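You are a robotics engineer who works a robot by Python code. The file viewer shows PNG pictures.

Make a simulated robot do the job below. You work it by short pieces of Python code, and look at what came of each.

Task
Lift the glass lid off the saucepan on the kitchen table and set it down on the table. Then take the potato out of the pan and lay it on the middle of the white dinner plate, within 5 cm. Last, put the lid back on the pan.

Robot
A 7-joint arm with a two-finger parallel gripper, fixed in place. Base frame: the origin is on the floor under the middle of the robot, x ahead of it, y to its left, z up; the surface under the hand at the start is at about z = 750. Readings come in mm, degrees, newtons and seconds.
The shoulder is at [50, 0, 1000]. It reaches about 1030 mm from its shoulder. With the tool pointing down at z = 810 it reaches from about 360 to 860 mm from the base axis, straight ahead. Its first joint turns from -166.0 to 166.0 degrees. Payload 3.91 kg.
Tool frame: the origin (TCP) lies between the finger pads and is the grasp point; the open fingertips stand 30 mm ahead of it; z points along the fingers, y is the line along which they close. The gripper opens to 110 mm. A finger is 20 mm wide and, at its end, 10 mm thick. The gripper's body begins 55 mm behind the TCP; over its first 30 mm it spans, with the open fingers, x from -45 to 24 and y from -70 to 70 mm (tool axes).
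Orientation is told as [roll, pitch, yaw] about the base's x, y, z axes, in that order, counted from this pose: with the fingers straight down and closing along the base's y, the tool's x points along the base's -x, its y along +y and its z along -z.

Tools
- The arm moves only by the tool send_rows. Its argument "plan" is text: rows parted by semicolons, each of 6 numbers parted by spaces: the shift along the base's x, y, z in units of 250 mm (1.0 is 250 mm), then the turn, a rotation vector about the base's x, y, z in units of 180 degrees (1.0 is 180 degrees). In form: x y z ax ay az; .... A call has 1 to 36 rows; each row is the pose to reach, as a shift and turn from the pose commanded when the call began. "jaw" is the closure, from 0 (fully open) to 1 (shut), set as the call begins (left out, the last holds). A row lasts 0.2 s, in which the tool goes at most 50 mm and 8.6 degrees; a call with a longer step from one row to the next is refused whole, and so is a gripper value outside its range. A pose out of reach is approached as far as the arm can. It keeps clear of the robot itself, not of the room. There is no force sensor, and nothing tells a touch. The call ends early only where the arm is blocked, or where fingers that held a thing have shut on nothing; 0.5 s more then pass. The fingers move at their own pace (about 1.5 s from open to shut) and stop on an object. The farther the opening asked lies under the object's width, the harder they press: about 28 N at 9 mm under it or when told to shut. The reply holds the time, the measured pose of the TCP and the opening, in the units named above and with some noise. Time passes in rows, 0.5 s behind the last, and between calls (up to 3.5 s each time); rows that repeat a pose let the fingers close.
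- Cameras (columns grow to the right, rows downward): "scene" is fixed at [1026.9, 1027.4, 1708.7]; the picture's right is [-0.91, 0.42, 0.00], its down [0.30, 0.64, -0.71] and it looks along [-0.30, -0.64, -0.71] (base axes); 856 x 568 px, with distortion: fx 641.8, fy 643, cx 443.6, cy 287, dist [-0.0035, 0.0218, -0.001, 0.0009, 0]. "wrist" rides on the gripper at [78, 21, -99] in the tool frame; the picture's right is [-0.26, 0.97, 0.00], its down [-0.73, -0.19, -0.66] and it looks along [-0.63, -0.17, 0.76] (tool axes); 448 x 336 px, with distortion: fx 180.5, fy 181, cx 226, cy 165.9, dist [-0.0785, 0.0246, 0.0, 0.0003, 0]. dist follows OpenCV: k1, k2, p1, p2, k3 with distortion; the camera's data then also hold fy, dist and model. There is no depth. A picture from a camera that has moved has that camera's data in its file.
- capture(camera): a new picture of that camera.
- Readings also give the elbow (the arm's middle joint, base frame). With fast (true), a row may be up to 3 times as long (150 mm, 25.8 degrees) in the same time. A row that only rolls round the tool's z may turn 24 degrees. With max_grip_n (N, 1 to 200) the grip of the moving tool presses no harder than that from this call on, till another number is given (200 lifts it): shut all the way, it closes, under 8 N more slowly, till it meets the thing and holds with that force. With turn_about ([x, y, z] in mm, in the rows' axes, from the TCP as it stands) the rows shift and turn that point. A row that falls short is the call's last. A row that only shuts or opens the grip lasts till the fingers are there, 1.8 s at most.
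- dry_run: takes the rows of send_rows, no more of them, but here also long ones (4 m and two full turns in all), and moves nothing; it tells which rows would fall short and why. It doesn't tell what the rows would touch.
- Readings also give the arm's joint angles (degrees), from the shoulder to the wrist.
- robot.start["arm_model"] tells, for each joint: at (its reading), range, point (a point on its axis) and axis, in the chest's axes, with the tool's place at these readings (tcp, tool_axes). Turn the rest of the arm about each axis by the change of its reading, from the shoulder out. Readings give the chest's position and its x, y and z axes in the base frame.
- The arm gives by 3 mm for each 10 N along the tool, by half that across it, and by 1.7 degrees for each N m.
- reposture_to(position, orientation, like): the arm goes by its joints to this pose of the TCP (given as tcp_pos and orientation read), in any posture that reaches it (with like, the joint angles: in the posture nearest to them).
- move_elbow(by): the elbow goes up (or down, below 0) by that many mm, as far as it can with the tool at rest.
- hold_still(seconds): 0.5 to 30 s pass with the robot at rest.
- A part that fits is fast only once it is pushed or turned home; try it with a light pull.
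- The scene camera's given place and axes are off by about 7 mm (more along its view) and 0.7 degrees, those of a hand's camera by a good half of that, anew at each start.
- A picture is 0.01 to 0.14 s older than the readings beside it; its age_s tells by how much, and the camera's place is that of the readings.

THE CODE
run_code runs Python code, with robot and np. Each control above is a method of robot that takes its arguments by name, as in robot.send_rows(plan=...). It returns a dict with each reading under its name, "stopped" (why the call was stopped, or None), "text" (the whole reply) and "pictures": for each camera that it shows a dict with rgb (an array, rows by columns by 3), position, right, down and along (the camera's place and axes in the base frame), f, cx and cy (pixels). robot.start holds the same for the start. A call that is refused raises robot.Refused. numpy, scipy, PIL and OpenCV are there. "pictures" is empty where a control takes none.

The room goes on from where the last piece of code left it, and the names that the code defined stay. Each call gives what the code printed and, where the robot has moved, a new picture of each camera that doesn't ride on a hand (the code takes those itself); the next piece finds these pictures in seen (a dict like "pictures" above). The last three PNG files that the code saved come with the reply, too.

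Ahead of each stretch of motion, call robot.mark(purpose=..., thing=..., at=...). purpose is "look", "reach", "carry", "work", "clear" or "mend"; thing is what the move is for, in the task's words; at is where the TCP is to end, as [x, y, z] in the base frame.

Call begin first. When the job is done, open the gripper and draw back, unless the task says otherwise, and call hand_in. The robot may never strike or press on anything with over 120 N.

Request:
begin()

```text
The code runs in /workdir/runs/start0.
time: 0.0
tcp_pos: [552.3, -78.3, 1052.8]
orientation: [0.0, 0.0, 0.0]
width: 110.1
joint angles: [7.6, 12.8, -1.5, 103.7, 0.4, 63.5, -9.3]
elbow: [182.3, -15.7, 1400.0]
chest position: [-0.8, -0.0, 999.8]
chest axes: [[1.0, 0.0004, -0.0001], [-0.0004, 1.0, 0.0], [0.0001, 0.0, 1.0]]
at 0 s; pictures: scene
```

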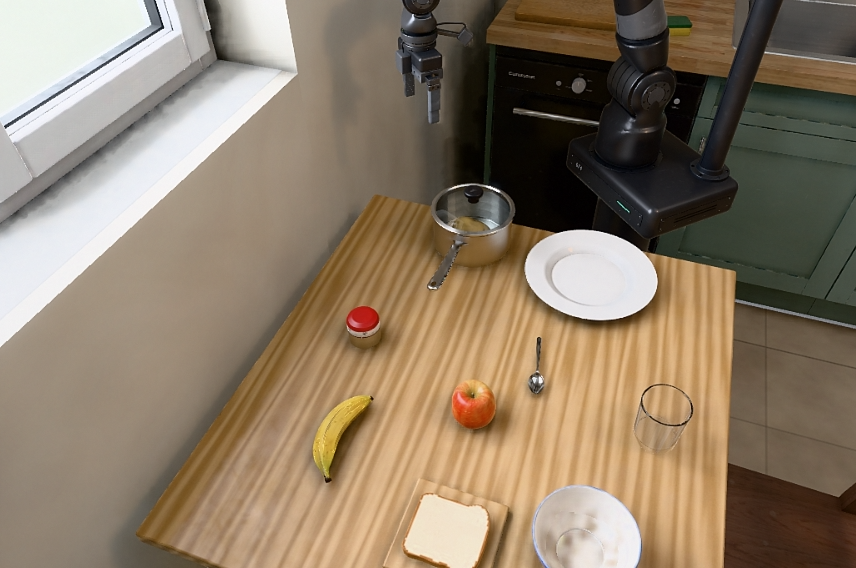

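```python
import cv2, json
from PIL import Image
print({k:(v if k!='pictures' else list(v)) for k,v in robot.start.items()})
s=robot.capture(camera='scene'); w=robot.capture(camera='wrist')
S0=s['pictures']['scene']; W0=w['pictures']['wrist']
for p in (S0,W0): print({k:v for k,v in p.items() if k!='rgb'})
def crop(p,box,k,name):
    im=Image.fromarray(p['rgb']).crop(box); im=im.resize((im.width*k,im.height*k),Image.LANCZOS); im.save(name)
crop(S0,(400,160,680,340),4,'a.png'); crop(W0,(0,0,448,336),2,'b.png')
```

```text
{'stopped': None, 'text': 'time: 0.0\ntcp_pos: [552.3, -78.3, 1052.8]\norientation: [0.0, 0.0, 0.0]\nwidth: 110.1\njoint angles: [7.6, 12.8, -1.5, 103.7, 0.4, 63.5, -9.3]\nelbow: [182.3, -15.7, 1400.0]\nchest position: [-0.8, -0.0, 999.8]\nchest axes: [[1.0, 0.0004, -0.0001], [-0.0004, 1.0, 0.0], [0.0001, 0.0, 1.0]]', 'time': 0.0, 'tcp_pos': [552.3, -78.3, 1052.8], 'orientation': [0.0, 0.0, 0.0], 'width': 110.1, 'joint angles': [7.6, 12.8, -1.5, 103.7, 0.4, 63.5, -9.3], 'elbow': [182.3, -15.7, 1400.0], 'chest position': [-0.8, -0.0, 999.8], 'chest axes': [[1.0, 0.0004, -0.0001], [-0.0004, 1.0, 0.0], [0.0001, 0.0, 1.0]], 'pictures': ['scene', 'wrist'], 'arm_model': {'at': [7.63, 12.82, -1.53, 103.66, 0.38, 63.53, -9.31], 'range': [[-164.0, 164.0], [-84.0, 118.0], [-147.0, 147.0], [2.0, 147.0], [-164.0, 164.0], [-115.0, 115.0], [-172.0, 172.0]], 'point': [[50.0, 0.0, -179.8], [49.9, 0.0, 0.2], [77.7, -3.7, 123.1], [180.4, -18.6, 401.0], [311.0, -39.7, 379.4], [551.3, -79.0, 258.1], [551.2, -79.0, 188.1]], 'axis': [[0.0001, 0.0, -1.0], [0.1327, 0.9912, 0.0], [0.2199, -0.0295, 0.9751], [0.1585, 0.9873, -0.0059], [0.8834, -0.1445, -0.4458], [0.1614, 0.9869, 0.0], [-0.0001, 0.0, -1.0]], 'slides': [False, False, False, False, False, False, False], 'tcp': [551.2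, -79.0, 53.1], 'tool_axes': [[-1.0, -0.0004, 0.0001], [-0.0004, 1.0, 0.0], [-0.0001, 0.0, -1.0]]}}
{'position': array([1026.9, 1027.4, 1708.7]), 'right': array([-0.9057,  0.424 ,  0.    ]), 'down': array([ 0.3006,  0.6421, -0.7052]), 'along': array([-0.299 , -0.6387, -0.709 ]), 'f': 641.8, 'cx': 443.6, 'cy': 287.0, 'fy': 643.0, 'dist': array([-0.0035,  0.0218, -0.001 ,  0.0009,  0.    ]), 'model': 'radial', 'age_s': 0.04}
{'position': array([ 473.8,  -57.8, 1152.1]), 'right': array([0.2582, 0.9661, 0.0014]), 'down': array([ 0.7299, -0.1959,  0.655 ]), 'along': array([ 0.633 , -0.1681, -0.7556]), 'f': 180.5, 'cx': 226.0, 'cy': 165.9, 'fy': 181.0, 'dist': array([-0.0785,  0.0246,  0.    ,  0.0003,  0.    ]), 'model': 'radial', 'age_s': 0.027}
at 0 s; pictures: a.png, b.png
```

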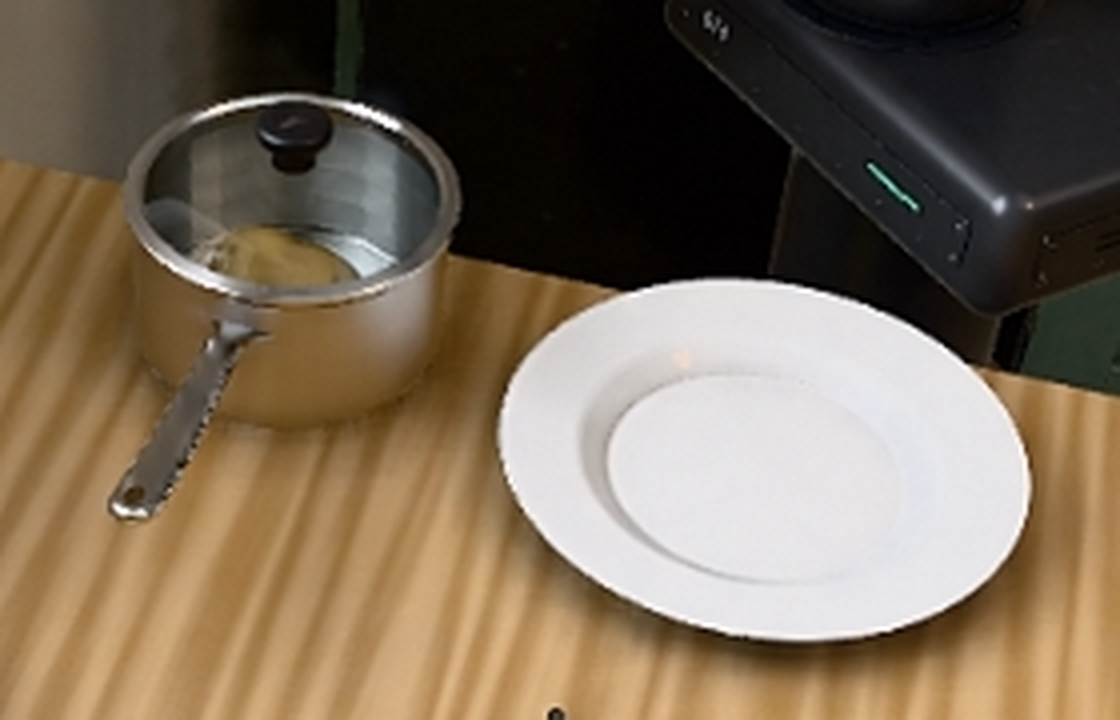

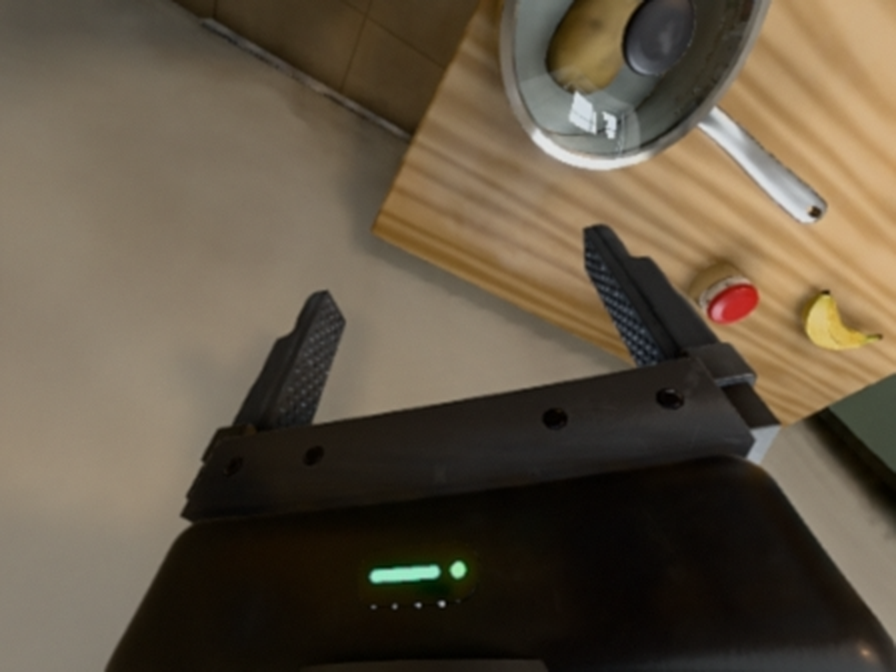

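```python
from scipy.optimize import least_squares
from scipy.spatial.transform import Rotation as Rot
def K(p): return np.array([[p['f'],0,p['cx']],[0,p['fy'],p['cy']],[0,0,1.]])
def Rm(p): return np.array([p['right'],p['down'],p['along']])
def ray(p,u,v):
    x=cv2.undistortPoints(np.array([[[u,v]]],float),K(p),np.array(p['dist']))[0,0]
    d=Rm(p).T@np.array([x[0],x[1],1]); return np.array(p['position']),d/np.linalg.norm(d)
def onz(p,u,v,z):
    o,d=ray(p,u,v); return o+d*(z-o[2])/d[2]
def proj(p,P):
    P=np.atleast_2d(P).astype(float); c=(P-p['position'])@Rm(p).T
    return cv2.projectPoints(c,np.zeros(3),np.zeros(3),K(p),np.array(p['dist']))[0][:,0]
def tri(obs):
    A=np.zeros((3,3));b=np.zeros(3);rs=[]
    for p,u,v in obs:
        o,d=ray(p,u,v);M=np.eye(3)-np.outer(d,d);A+=M;b+=M@o;rs.append((o,M))
    X=np.linalg.solve(A,b); return X.round(1),[round(np.linalg.norm(M@(X-o)),1) for o,M in rs]
def sc(x,y,box=(400,160),k=4): return (box[0]+(x+.5)/k-.5,box[1]+(y+.5)/k-.5)
def wc(x,y,k=2): return ((x+.5)/k-.5,(y+.5)/k-.5)
print('knob',tri([(S0,*sc(294,122)),(W0,*wc(662,35))]))
print('hole',tri([(S0,*sc(134,495)),(W0,*wc(815,212))]))
print('jar',tri([(S0,363,317),(W0,*wc(734,303))]))
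print('corner',tri([(S0,376,195),(W0,*wc(372,231))]))
print('banana tip',tri([(S0,372,398),(W0,*wc(826,292))]))
print('plate',onz(S0,*sc(757,475),755), onz(S0,*sc(765,455),775))
crop(S0,(420,170,530,300),8,'a.png'); crop(W0,(230,0,430,130),5,'b.png')
```

```text
knob (array([504.5,  58.8, 893. ]), [np.float64(0.2), np.float64(0.2)])
hole (array([676.6, 232.3, 845.2]), [np.float64(0.2), np.float64(0.2)])
jar (array([815.9, 217.6, 799.5]), [np.float64(1.8), np.float64(1.8)])
corner (array([ 634.9, -202.2,  743.2]), [np.float64(1.1), np.float64(1.1)])
banana tip (array([861.6, 371.8, 762.6]), [np.float64(1.1), np.float64(1.1)])
plate [334.47970665 275.77109787 755.        ] [336.71700582 280.78399809 775.        ]
at 0 s; pictures: a.png, b.png
```

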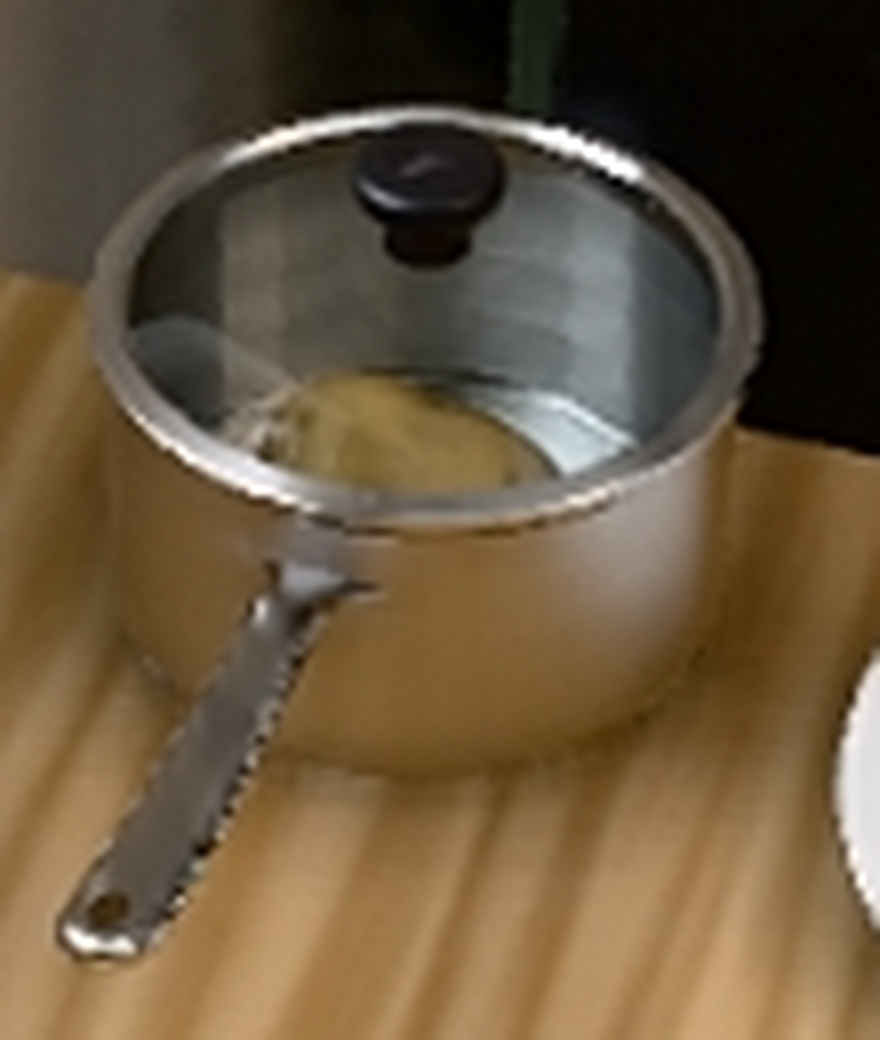

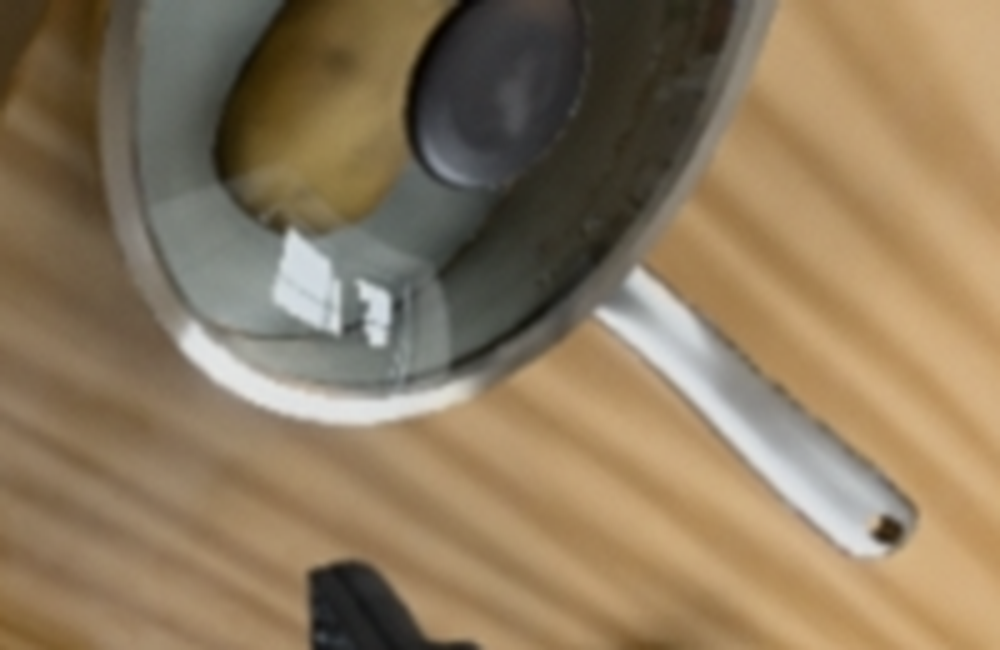

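```python
def fitc(obs,x0,fixz=None):
    def res(x):
        z=x[2] if fixz is None else fixz
        r=[np.linalg.norm(onz(p,u,v,z)[:2]-x[:2])-x[3] for p,u,v in obs]
        return np.array(r+[0 if fixz is None else x[2]-fixz])
    r=least_squares(res,x0); return r.x.round(1), r.fun.round(1)
s8=lambda x,y:(S0,*sc(x,y,(420,170),8)); w5=lambda x,y:(W0,*sc(x,y,(230,0),5))
rimS=[s8(*q) for q in [(88,310),(130,210),(250,135),(420,103),(590,135),(710,215),(765,320),(720,430),(590,508),(420,533),(250,495),(135,415)]]
rimW=[w5(*q) for q in [(103,30),(100,150),(125,265),(185,355),(270,408),(360,424),(460,403),(560,340),(660,240),(730,120),(775,10)]]
print('rim',fitc(rimS+rimW,[500,60,850,90]))
knS=[s8(*q) for q in [(352,175),(380,135),(430,124),(485,140),(507,175),(485,207),(430,222),(375,205)]]
knW=[w5(*q) for q in [(412,110),(430,45),(470,0),(585,30),(575,110),(530,168),(480,188),(430,165)]]
print('knob',fitc(knS+knW,[500,60,890,20]))
for z in (855,860,865,870): print('stem',z,onz(*s8(428,243),z),np.linalg.norm(onz(*s8(385,243),z)-onz(*s8(472,243),z)))
print('bottom',fitc([s8(*q) for q in [(125,650),(175,700),(300,760),(430,778),(560,755),(660,700),(710,640)]],[500,60,750,85],fixz=750))
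pl=[(S0,*sc(*q)) for q in [(498,430),(540,345),(630,292),(740,278),(870,302),(980,375),(1031,480),(1000,565),(920,622),(810,641),(680,617),(560,540)]]
for z in (765,775,780): print('plate',fitc(pl,[330,280,z,130],fixz=z)[0])
def top(p,z,name,xr=(150,1100),yr=(-300,800),k=1):
    xs=np.arange(xr[1],xr[0],-1/k); ys=np.arange(yr[1],yr[0],-1/k)
    X,Y=np.meshgrid(xs,ys,indexing='ij'); P=np.stack([X.ravel(),Y.ravel(),np.full(X.size,z)],1)
    c=(P-p['position'])@Rm(p).T; x=c[:,0]/c[:,2]; y=c[:,1]/c[:,2]; r2=x*x+y*y; k1,k2,p1,p2,_=p['dist']
    f=1+k1*r2+k2*r2*r2; u=p['f']*(x*f+2*p1*x*y+p2*(r2+2*x*x))+p['cx']; v=p['fy']*(y*f+p1*(r2+2*y*y)+2*p2*x*y)+p['cy']
    im=cv2.remap(p['rgb'],u.reshape(X.shape).astype('f4'),v.reshape(X.shape).astype('f4'),cv2.INTER_CUBIC)
    st=100 if k<2 else 20
    for gx in range(-1000,1200,st):
        r=int((xr[1]-gx)*k); c_=int((yr[1]-gx)*k)
        if 0<=r<im.shape[0]: im[r,::3]=(0,255,255); cv2.putText(im,'x%d'%gx,(2,r-2),0,.4,(0,255,255))
        if 0<=c_<im.shape[1]: im[::3,c_]=(0,255,255); cv2.putText(im,'y%d'%gx,(c_+2,12),0,.4,(0,255,255))
    Image.fromarray(im).save(name)
top(S0,748,'a.png'); top(W0,775,'b.png',(400,640),(-60,180),3)
```

```text
rim (array([503.1,  58.6, 844.5,  90.6]), array([ 1.3,  1.4,  1.1,  2.9,  1.4, -1.1,  0.3,  0.4,  0.9,  2. ,  0.8,
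        0.1, -2.1, -2.2, -1.1, -0.8, -0.8,  0. ,  0.3, -1.1, -0.4, -1.6,
       -1.6,  0. ]))
knob (array([504.2,  58.6, 890.3,  20.2]), array([ 0.4,  0.6,  1.1,  0.6,  0.2,  0.4,  1.3,  0.4, -0.4, -0.2, -0.9,
       -1.3, -0.3, -0.2, -0.6, -1. ,  0. ]))
stem 855 [496.45674468  44.86565283 855.        ] 23.566440935582957
stem 860 [499.56347571  50.62021736 860.        ] 23.428415628475012
stem 865 [502.67020673  56.37478188 865.        ] 23.290390321367372
stem 870 [505.77693776  62.12934641 870.        ] 23.152365014259583
bottom (array([502.2,  53.1, 750. ,  88.9]), array([ 0.3, -0.3, -0.4,  0.5,  0. , -0.3,  0.1,  0. ]))
plate [325.1 266.5 765.  138.2]
plate [332.6 274.5 775.  136.7]
plate [336.3 278.6 780.  136. ]
at 0 s; pictures: a.png, b.png
```

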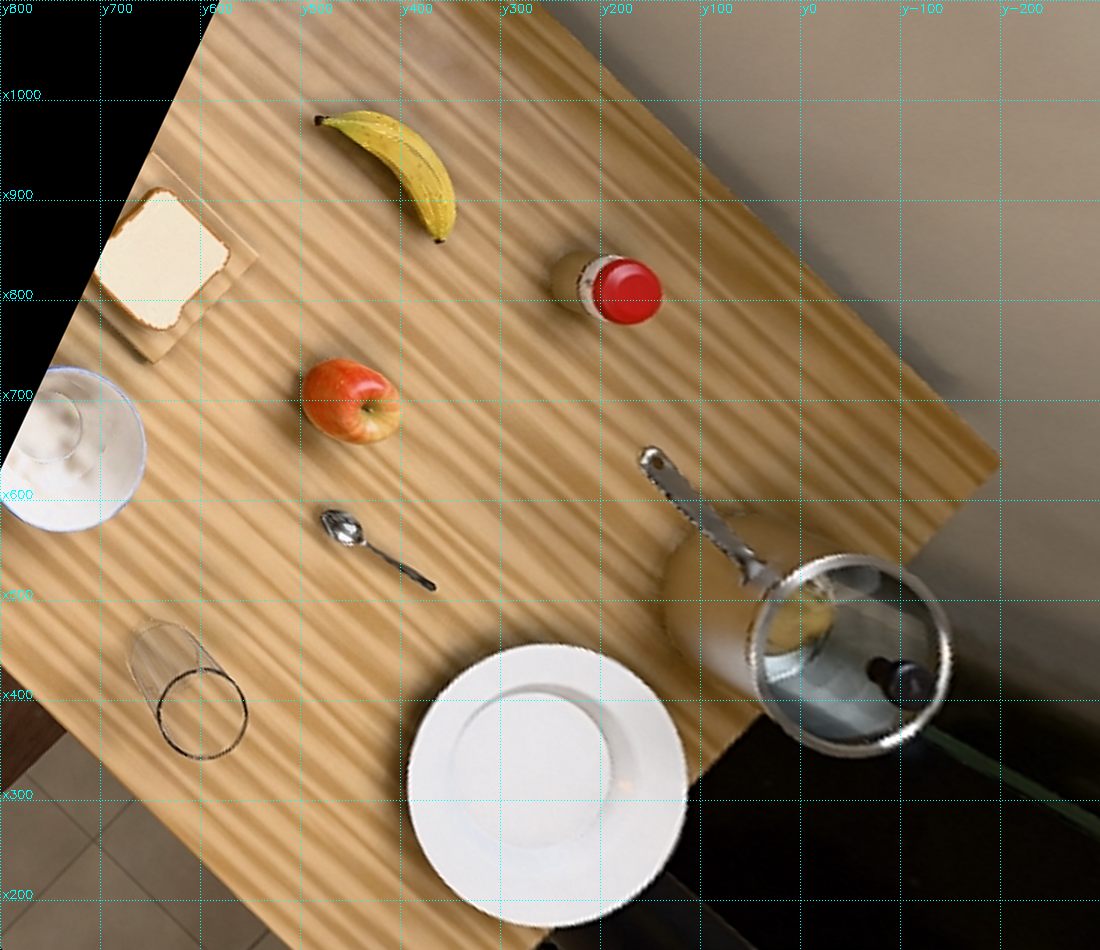

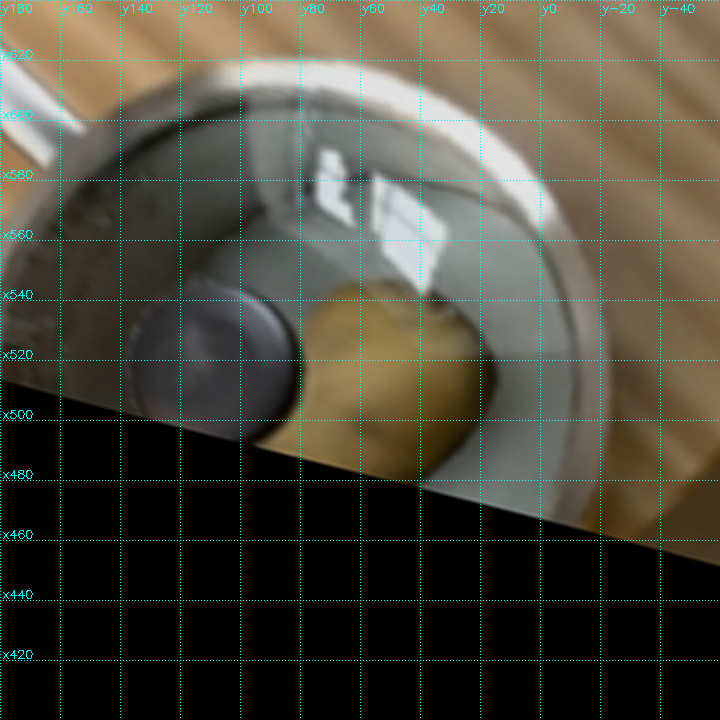

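```python
cmd={'p':np.array([552.3,-78.3,1052.8]),'yaw':0.0}
def path(wps,blend=40):
    # wps: list of [x,y,z,yaw]; polyline with rounded corners
    P=[np.array([*cmd['p'],cmd['yaw']])]+[np.array(w,float) for w in wps]
    out=[P[0]]
    for i in range(1,len(P)-1):
        a,b,c=P[i-1],P[i],P[i+1]; la=np.linalg.norm((b-a)[:3]); lc=np.linalg.norm((c-b)[:3])
        bl=blend[i-1] if np.ndim(blend) else blend
        q0=b+(a-b)*min(bl/la,.5 if i>1 else 1); q1=b+(c-b)*min(bl/lc,.5 if i<len(P)-2 else 1)
        for t in np.linspace(0,1,20): out.append((1-t)**2*q0+2*t*(1-t)*b+t*t*q1)
    out.append(P[-1]); return np.array(out)
def rows_for(wps,v=200,acc=500,dec=None,blend=40):
    dec=dec or acc
    Q=path(wps,blend); d=np.diff(Q,axis=0); ds=np.maximum(np.linalg.norm(d[:,:3],axis=1),np.abs(d[:,3])*5.9)+1e-9
    s=np.r_[0,np.cumsum(ds)]; L=s[-1]
    vp=min(v,np.sqrt(2*L*acc*dec/(acc+dec))); t1=vp/acc;t3=vp/dec;t2=(L-vp*(t1+t3)/2)/vp;T=t1+t2+t3
    n=max(1,int(np.ceil(T/.2))); ts=np.arange(1,n+1)*T/n
    ss=np.where(ts<t1,.5*acc*ts**2,np.where(ts<t1+t2,vp*t1/2+vp*(ts-t1),L-.5*dec*(T-ts)**2))
    return np.stack([np.interp(ss,s,Q[:,k]) for k in range(4)],1)
def plan_of(R): return '; '.join('%.5f %.5f %.5f 0 0 %.5f'%(*((r[:3]-cmd['p'])/250),(r[3]-cmd['yaw'])/180) for r in R)
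def show(r): print({k:r[k] for k in ('stopped','time','tcp_pos','orientation','width','joint angles')})
def move(wps,v=200,acc=500,dec=None,blend=40,**kw):
    R=rows_for(wps,v,acc,dec,blend); r=robot.send_rows(plan=plan_of(R),**kw)
    if r['stopped'] is None: cmd['p']=R[-1,:3].copy(); cmd['yaw']=R[-1,3]
    else: print(r['text'])
    show(r); return r
def grip(jaw,**kw):
    r=robot.send_rows(plan='0 0 0 0 0 0',jaw=jaw,**kw); show(r); return r
def jw(w): return 1-w/110
def cap(c): return robot.capture(camera=c)['pictures'][c]
print(robot.dry_run(plan=plan_of(np.array([[504,58,902,0],[504,58,960,0],[720,62,960,0],[720,62,805,0],[720,62,930,0],[500,58,930,-20],[500,58,792,-20],[500,58,930,-20],[334,276,930,0],[334,276,795,0]])))['text'])
robot.mark(purpose='reach',thing='glass lid',at=[504,58.5,902])
r=move([[504,58.5,985,0],[504,58.5,945,0]],blend=35,jaw=jw(72))
W1=cap('wrist'); S1=cap('scene')
crop(W1,(0,0,448,336),2,'b.png'); crop(S1,(410,100,550,300),5,'a.png')
```

```text
every row is in reach
{'stopped': None, 'time': 1.9, 'tcp_pos': [506.2, 57.0, 942.5], 'orientation': [0.0, 0.0, 0.0], 'width': 72.2, 'joint angles': [-3.7, 14.5, 3.9, 119.3, -1.4, 46.2, 8.5]}
at 2 s; pictures: scene, b.png, a.png
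```

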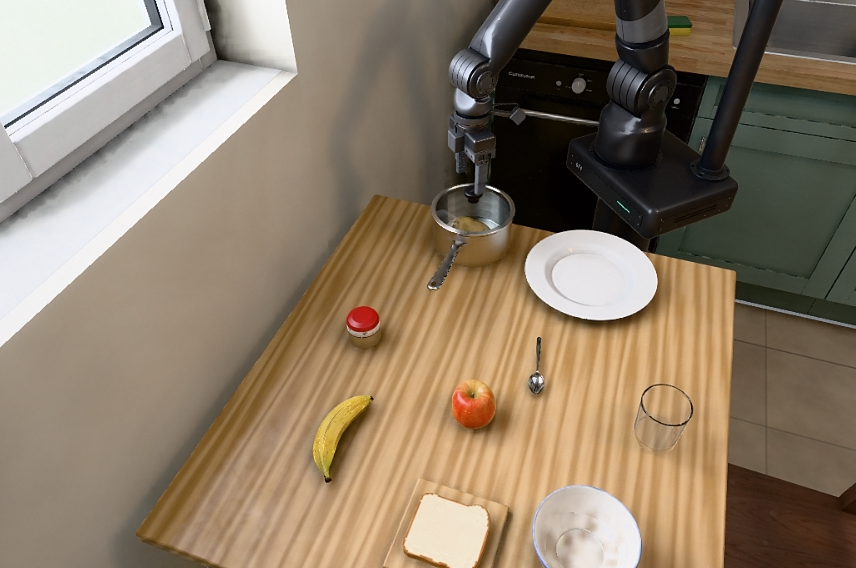

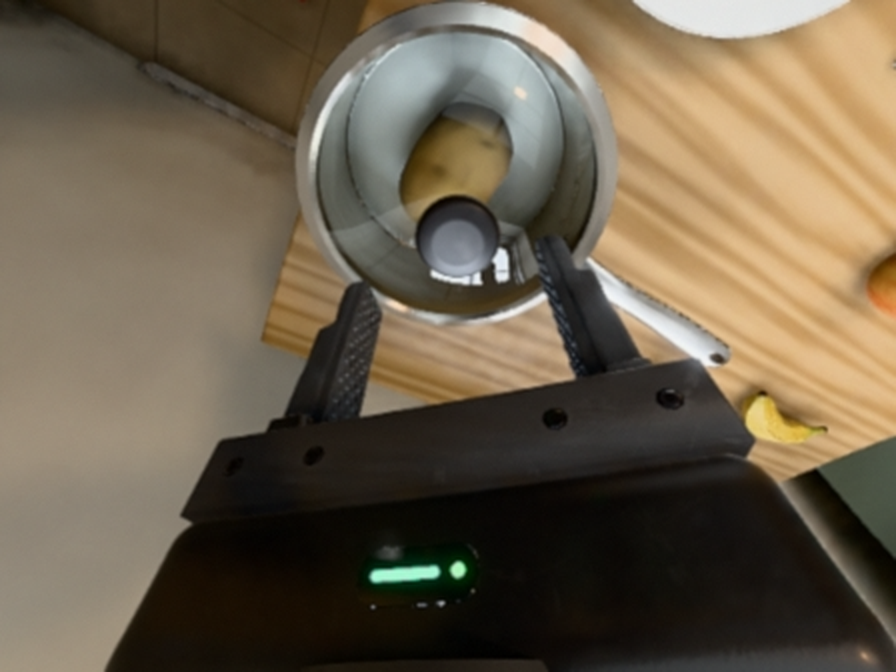

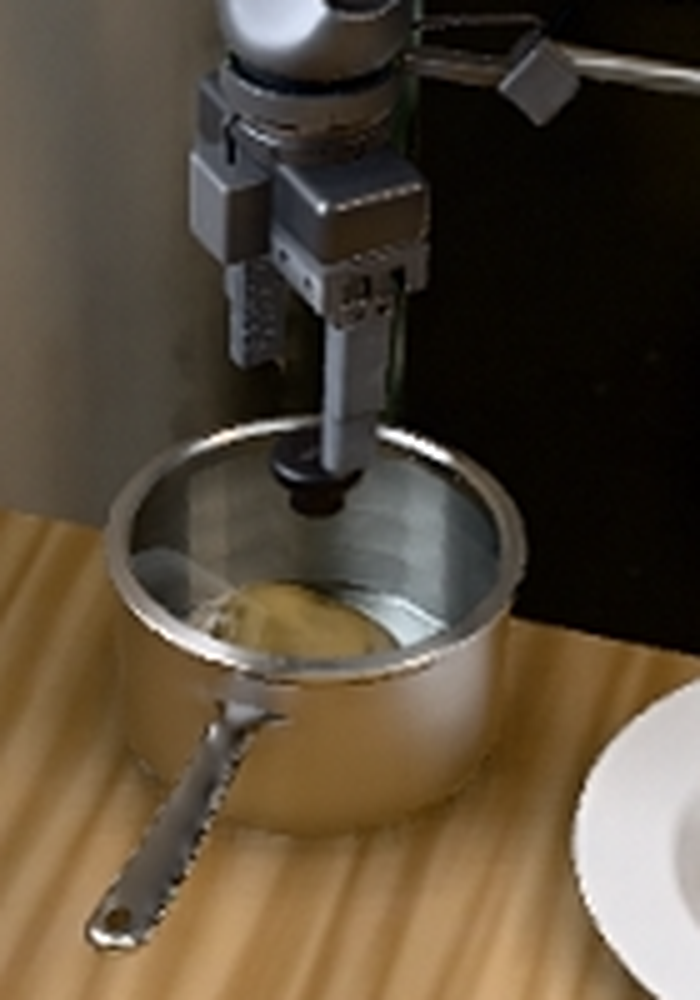

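```python
rs=[robot.capture(camera='wrist') for _ in range(6)]
print(rs[0]['text'])
print([x['pictures']['wrist']['position'] for x in rs])
W1=rs[-1]['pictures']['wrist']
crop(W1,(135,0,335,200),5,'b.png')
```

```text
taken
[array([ 427.8,   79.7, 1042.4]), array([ 427.8,   79.7, 1042.4]), array([ 427.8,   79.7, 1042.4]), array([ 427.8,   79.7, 1042.4]), array([ 427.8,   79.7, 1042.4]), array([ 427.8,   79.7, 1042.4])]
at 2 s; pictures: b.png
```

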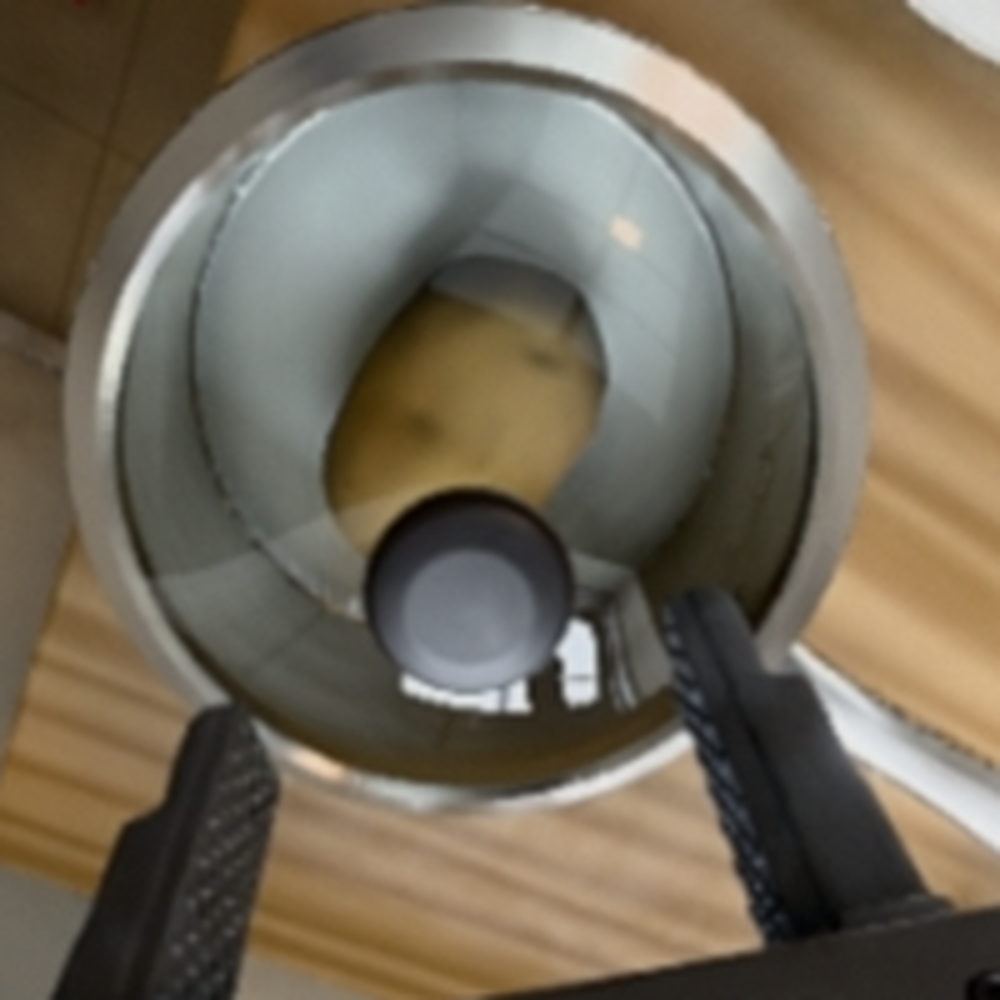

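```python
w1=lambda x,y:(W1,*sc(x,y,(135,0),5))
rimW1=[w1(*q) for q in [(65,420),(95,260),(200,110),(330,28),(470,3),(620,30),(750,120),(840,260),(871,420),(845,570),(790,655),(600,792),(470,813),(330,790),(170,680),(95,560)]]
knW1=[w1(*q) for q in [(365,592),(395,518),(470,487),(545,518),(575,590),(545,660),(470,691),(398,665)]]
print(fitc(rimW1+rimW,[500,60,850,90]));print(fitc(rimW1+rimS,[500,60,850,90]));print(fitc(rimW1+rimW+rimS,[500,60,850,90])[0])
print(fitc(knW1+knW,[500,60,890,20]));print(fitc(knW1+knS,[500,60,890,20]));print(fitc(knW1+knW+knS,[500,60,890,20])[0])
print('top',tri([w1(468,610),w5(510,80),s8(428,166)]),tri([w1(468,610),w5(510,80)]))
print('hole',tri([(W1,*wc(717,357)),(W0,*wc(815,212))]),tri([(W1,*wc(717,357)),(S0,*sc(134,495))]))
print('corner',tri([(W1,*wc(262,339)),(W0,*wc(372,231))]),tri([(W1,*wc(262,339)),(S0,376,195)]))
T=np.array([506.2,57,942.5])
tips=np.array([T+[dx,dy,-30] for dy in(-36,36) for dx in (-10,10)])
print((proj(W1,tips)-[135,0]+.5)*5); print((proj(S1,tips)-[410,100]+.5)*5)
print({k:v for k,v in W1.items() if k!='rgb'})
top(W1,778,'b.png',(400,620),(-50,170),4)
```

```text
(array([505.7,  61.3, 838.4,  90.7]), array([ 0.4,  0.1, -0.2, -0.1, -0.2,  0.1, -0.3, -0.5,  0.3,  2.2,  1. ,
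        0.6, -0.1,  0.1, -0.4, -0.1,  0.6, -0.1,  0.4, -0. , -0.7, -0.2,
       -0. , -1.4, -0.3, -0.9, -0.5,  0. ]))
(array([503.9,  60.9, 845.5,  89.4]), array([-1.9, -1.6, -1.5, -1. , -0.9, -0.5, -0.8, -1.1, -0.6,  0.8, -0.7,
       -2. , -3.2, -3.1, -3.5, -2.8,  2.7,  3.3,  3.3,  5.1,  3.2,  0.2,
        1. ,  0.6,  0.9,  2. ,  1.2,  0.9,  0. ]))
[503.8  59.9 844.6  89.5]
(array([504.9,  61.6, 883.5,  20.3]), array([-0.3,  0.4,  0.9,  0.3, -0.3,  0.1,  0.7,  0.3, -0.1,  0.1, -0.6,
       -1. ,  0.1,  0.2, -0.2, -0.7,  0. ]))
(array([502.9,  60.6, 890.6,  20.3]), array([-2.3,  0.2,  1.9,  1.7,  0.4, -0.9, -2.1, -2.9,  2.3,  2.4,  1.8,
       -0.4, -2.1, -1.8,  0.4,  1.2,  0. ]))
[503.2  59.8 890.   20.2]
top (array([503.8,  60.3, 892.3]), [np.float64(1.5), np.float64(0.7), np.float64(1.8)]) (array([503.6,  61.2, 890.2]), [np.float64(0.4), np.float64(0.4)])
hole (array([680.7, 238.5, 838.9]), [np.float64(0.1), np.float64(0.1)]) (array([675.5, 233.4, 844.6]), [np.float64(1.8), np.float64(1.8)])
corner (array([ 634.6, -201.5,  742.3]), [np.float64(0.3), np.float64(0.3)]) (array([ 635.3, -202.3,  742.8]), [np.float64(1.0), np.float64(1.0)])
[[225.95858452 688.11814156]
 [271.09673105 779.00254466]
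 [653.7404211  587.112971  ]
 [668.04458586 693.30248523]]
[[297.36076558 362.30606138]
 [255.15407592 374.01621254]
 [375.99847007 454.93234331]
 [332.66936899 467.4719043 ]]
{'position': array([ 427.8,   79.7, 1042.4]), 'right': array([ 0.255 ,  0.9669, -0.0017]), 'down': array([ 0.7293, -0.1912,  0.6569]), 'along': array([ 0.6349, -0.1688, -0.7539]), 'f': 180.5, 'cx': 226.0, 'cy': 165.9, 'fy': 181.0, 'dist': array([-0.0785,  0.0246,  0.    ,  0.0003,  0.    ]), 'model': 'radial', 'age_s': 0.028}
at 2 s; pictures: b.png
```

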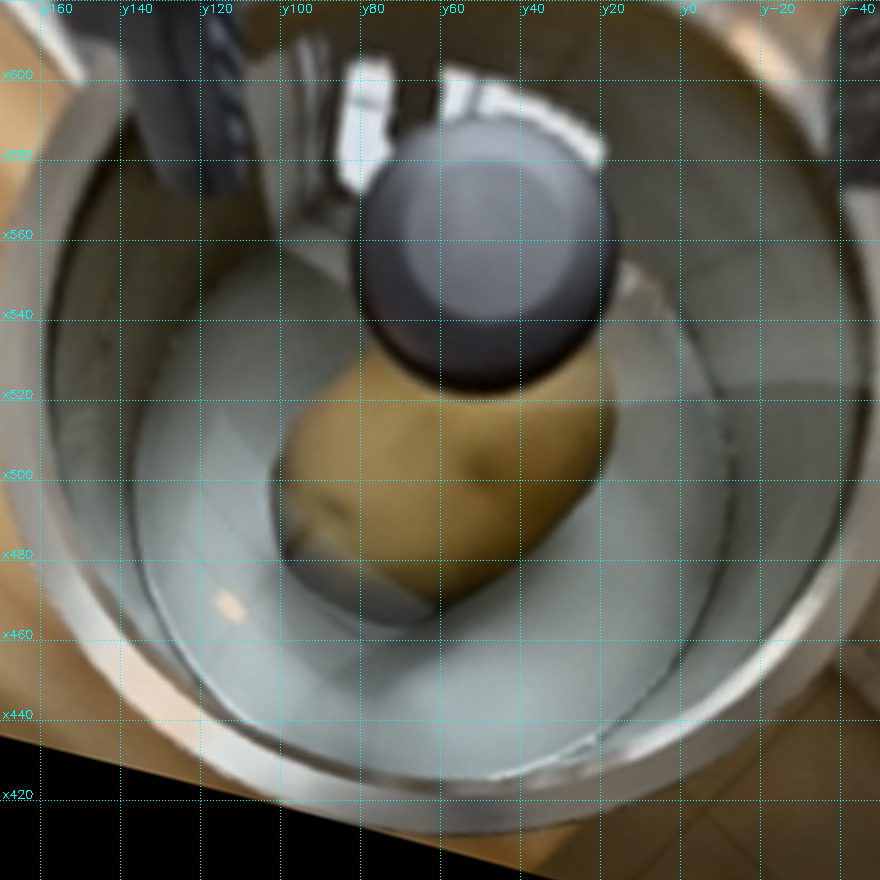

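```python
cmd['p']=np.array([505.6,58.2,943.4])
robot.mark(purpose='reach',thing='glass lid',at=[505,61.5,900])
r=move([[505,61.5,900,0]],v=120,acc=400)
r=grip(1.0)
W2=cap('wrist'); S2=cap('scene'); print(W2['position'])
crop(W2,(0,0,448,336),2,'b.png'); crop(S2,(410,100,550,300),5,'a.png')
```

```text
{'stopped': None, 'time': 3.1, 'tcp_pos': [503.3, 61.2, 901.5], 'orientation': [0.0, 0.1, 0.0], 'width': 72.2, 'joint angles': [-4.3, 18.3, 3.8, 121.6, -1.9, 40.2, 9.3]}
{'stopped': None, 'time': 4.6, 'tcp_pos': [503.3, 61.4, 901.8], 'orientation': [0.0, 0.1, 0.0], 'width': 40.3, 'joint angles': [-4.3, 18.3, 3.8, 121.6, -1.9, 40.3, 9.3]}
[426.3  82.4 999.7]
at 5 s; pictures: scene, b.png, a.png
```

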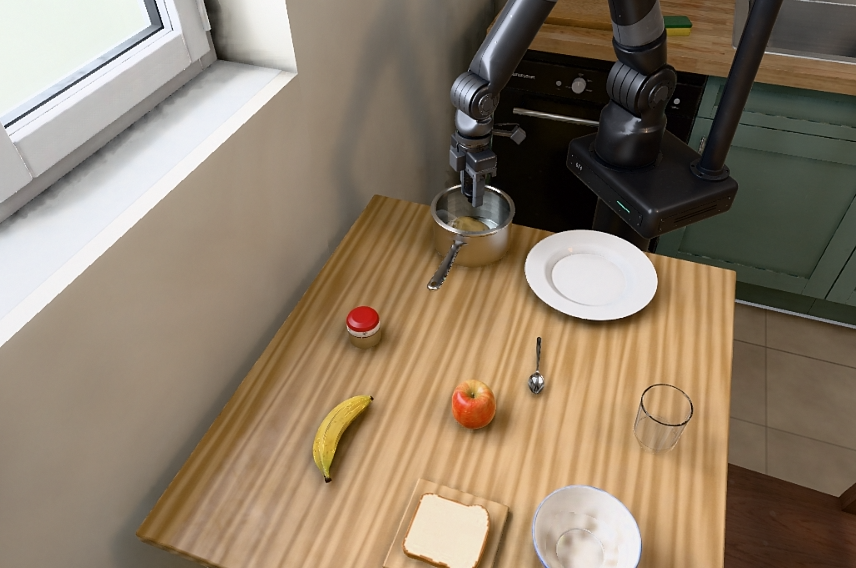

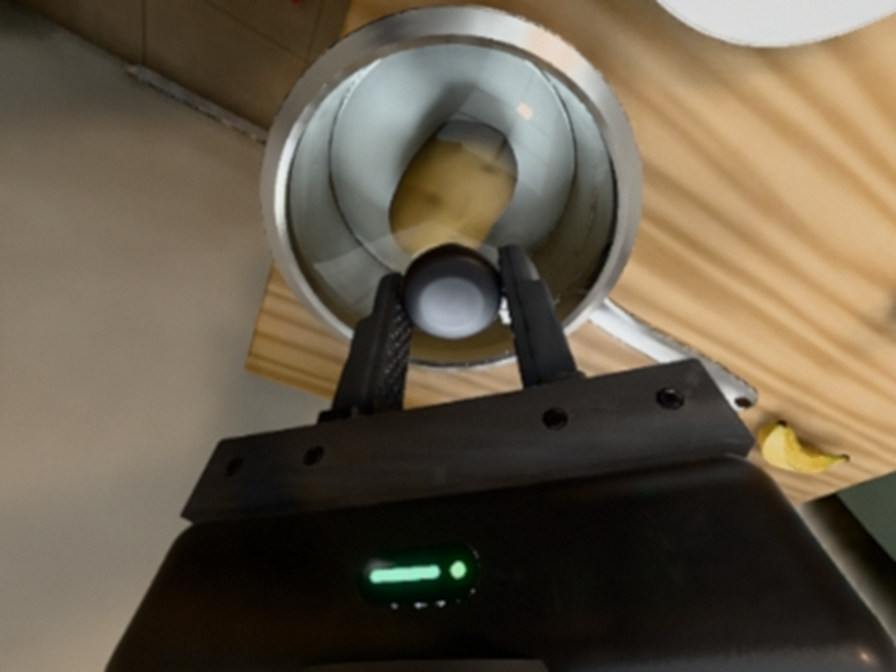

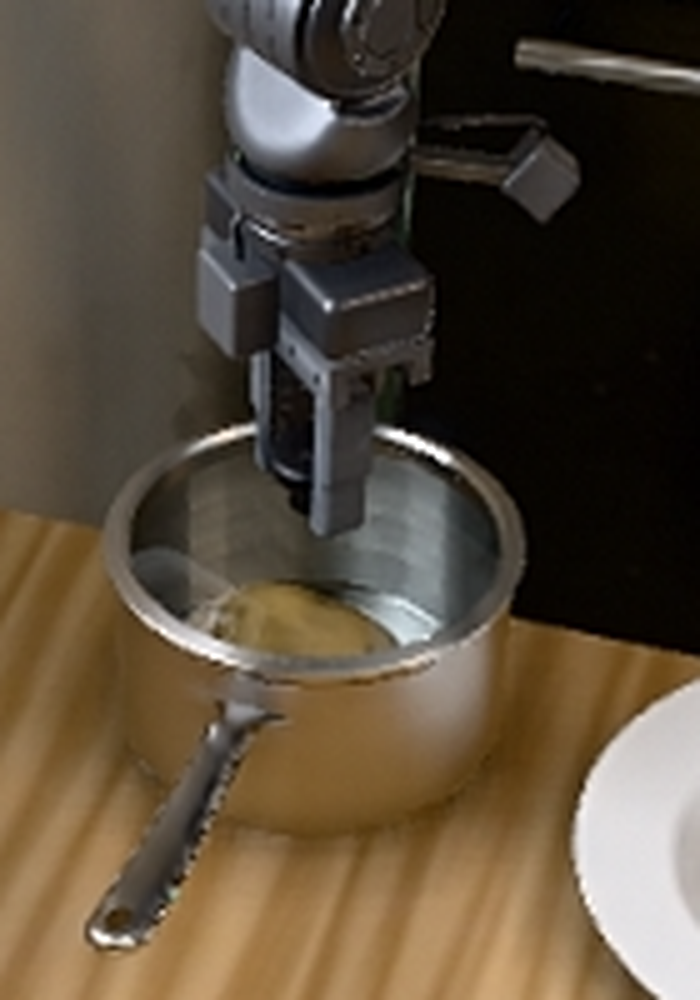

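```python
robot.mark(purpose='carry',thing='glass lid',at=[720,63,815])
r=move([[505,61.5,955,0],[720,63,955,0],[720,63,845,0]],v=180,acc=300,dec=400,blend=[28,45])
W3=cap('wrist'); S3=cap('scene'); print(W3['position'])
crop(W3,(0,0,448,336),2,'b.png'); crop(S3,(300,160,530,320),5,'a.png')
```

```text
{'stopped': None, 'time': 7.6, 'tcp_pos': [716.9, 63.4, 847.7], 'orientation': [0.0, 0.1, 0.0], 'width': 40.3, 'joint angles': [-3.7, 45.7, 2.7, 81.8, -2.4, 52.6, 7.0]}
[640.   84.1 946.1]
at 8 s; pictures: scene, b.png, a.png
```

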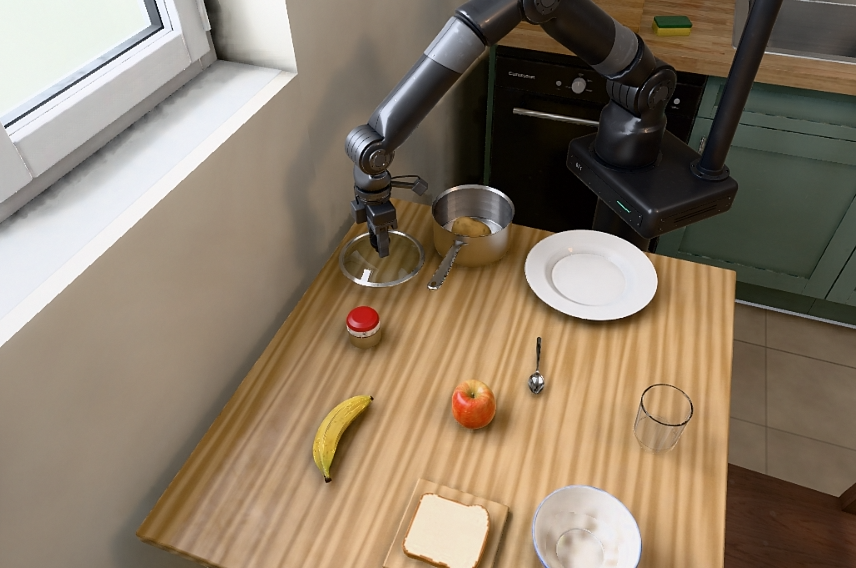

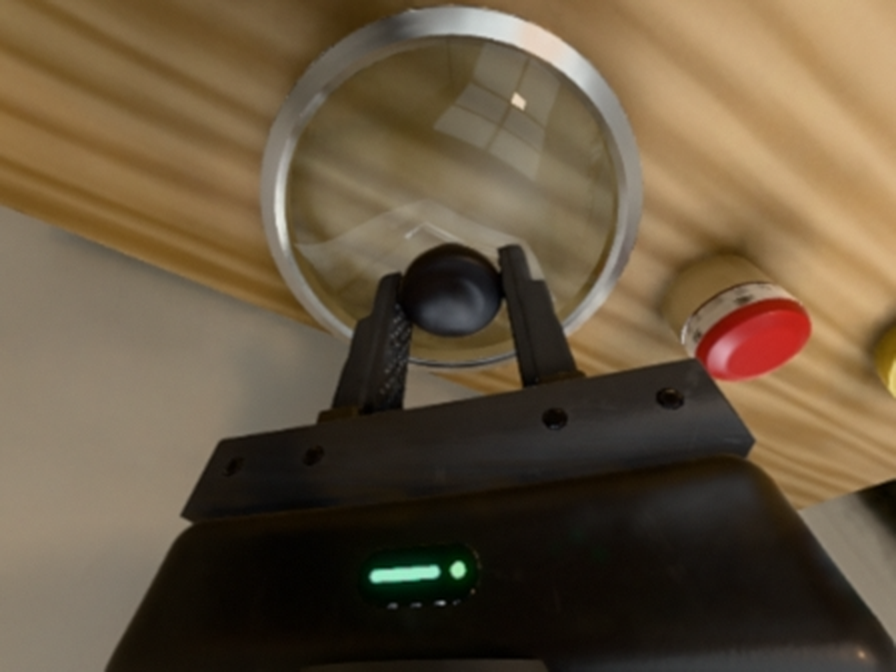

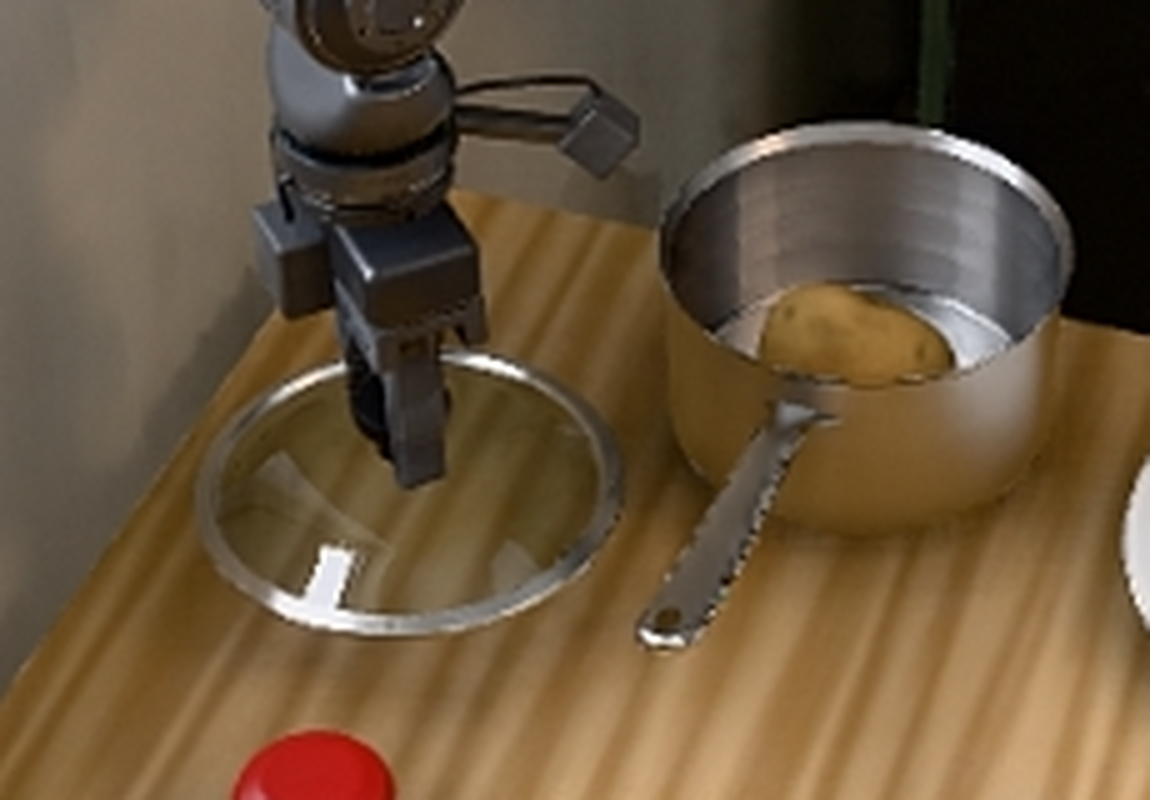

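```python
def samp(p,P):
    uv=proj(p,P).astype('f4'); g=cv2.cvtColor(p['rgb'],cv2.COLOR_RGB2GRAY).astype('f4')
    return cv2.remap(g,uv[:,0].reshape(-1,1),uv[:,1].reshape(-1,1),cv2.INTER_LINEAR).ravel()
from scipy.ndimage import gaussian_filter
def sweep(pa,pb,xr,yr):
    X,Y=np.meshgrid(np.arange(*xr,1.5),np.arange(*yr,1.5),indexing='ij'); out=[]
    zs=np.arange(730,770,.5)
    for z in zs:
        P=np.stack([X.ravel(),Y.ravel(),np.full(X.size,z)],1)
        a,b=[np.log(samp(p,P).reshape(X.shape)+1) for p in (pa,pb)]
        a,b=[gaussian_filter(i,1.2)-gaussian_filter(i,8) for i in (a,b)]
        out.append(np.corrcoef(a.ravel(),b.ravel())[0,1])
    i=np.argmax(out); return zs[i],round(out[i],2)
for n,a,b in [('W0W3',W0,W3),('S0W3',S0,W3),('S0W0',S0,W0),('W1W3',W1,W3),('W2W3',W2,W3),('S0W1',S0,W1),('S0W2',S0,W2)]:
    print(n,sweep(a,b,(650,690),(-130,-60)),sweep(a,b,(650,740),(200,300)),sweep(a,b,(650,700),(300,380)),sweep(a,b,(500,600),(240,340)))
s3=lambda x,y:(S3,*sc(x,y,(300,160),5))
panS=[s3(*q) for q in [(658,245),(690,180),(770,133),(860,121),(960,137),(1040,185),(1074,255),(1045,325),(970,370),(870,386),(770,370),(690,320)]]
for z in (835,840,845): print(fitc(panS,[500,60,z,90],fixz=z)[0])
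botS=[s3(*q) for q in [(678,440),(710,480),(800,527),(870,535),(950,522),(1010,487),(1042,440)]]
for z in (745,750,755): print(fitc(botS,[500,60,z,90],fixz=z)[0])
lidS=[s3(*q) for q in [(195,500),(225,420),(300,366),(480,351),(570,392),(624,480),(600,555),(520,615),(400,637),(290,618),(220,565)]]
for z in (780,785,790): print(fitc(lidS,[720,60,z,90],fixz=z)[0])
crop(S3,(330,215,435,295),10,'a.png'); crop(W3,(120,0,330,200),5,'b.png')
```

```text
numpy/lib/_function_base_impl.py:3065: RuntimeWarning: invalid value encountered in divide
  c /= stddev[:, None]
numpy/lib/_function_base_impl.py:3066: RuntimeWarning: invalid value encountered in divide
  c /= stddev[None, :]
W0W3 (np.float64(747.5), np.float64(0.98)) (np.float64(734.0), np.float64(0.26)) (np.float64(730.0), np.float64(nan)) (np.float64(730.0), np.float64(nan))
S0W3 (np.float64(730.0), np.float64(0.95)) (np.float64(731.0), np.float64(0.11)) (np.float64(730.0), np.float64(nan)) (np.float64(730.0), np.float64(nan))
S0W0 (np.float64(769.5), np.float64(0.61)) (np.float64(738.0), np.float64(0.67)) (np.float64(738.0), np.float64(0.29)) (np.float64(739.5), np.float64(0.14))
W1W3 (np.float64(743.5), np.float64(0.13)) (np.float64(730.0), np.float64(0.08)) (np.float64(730.0), np.float64(nan)) (np.float64(730.0), np.float64(nan))
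W2W3 (np.float64(740.5), np.float64(0.15)) (np.float64(732.0), np.float64(0.12)) (np.float64(730.0), np.float64(nan)) (np.float64(730.0), np.float64(nan))
S0W1 (np.float64(745.5), np.float64(0.1)) (np.float64(730.0), np.float64(0.02)) (np.float64(740.0), np.float64(0.99)) (np.float64(738.5), np.float64(0.98))
S0W2 (np.float64(741.5), np.float64(0.11)) (np.float64(730.0), np.float64(0.8)) (np.float64(730.5), np.float64(0.97)) (np.float64(730.0), np.float64(0.7))
[499.4  50.4 835.   91.6]
[502.4  56.  840.   91.1]
[505.4  61.6 845.   90.6]
[500.3  52.3 745.   84.9]
[503.   57.4 750.   84.5]
[505.7  62.5 755.   84. ]
[716.8  51.  780.   92.4]
[718.4  56.3 785.   91.9]
[720.1  61.5 790.   91.4]
at 8 s; pictures: a.png, b.png
```

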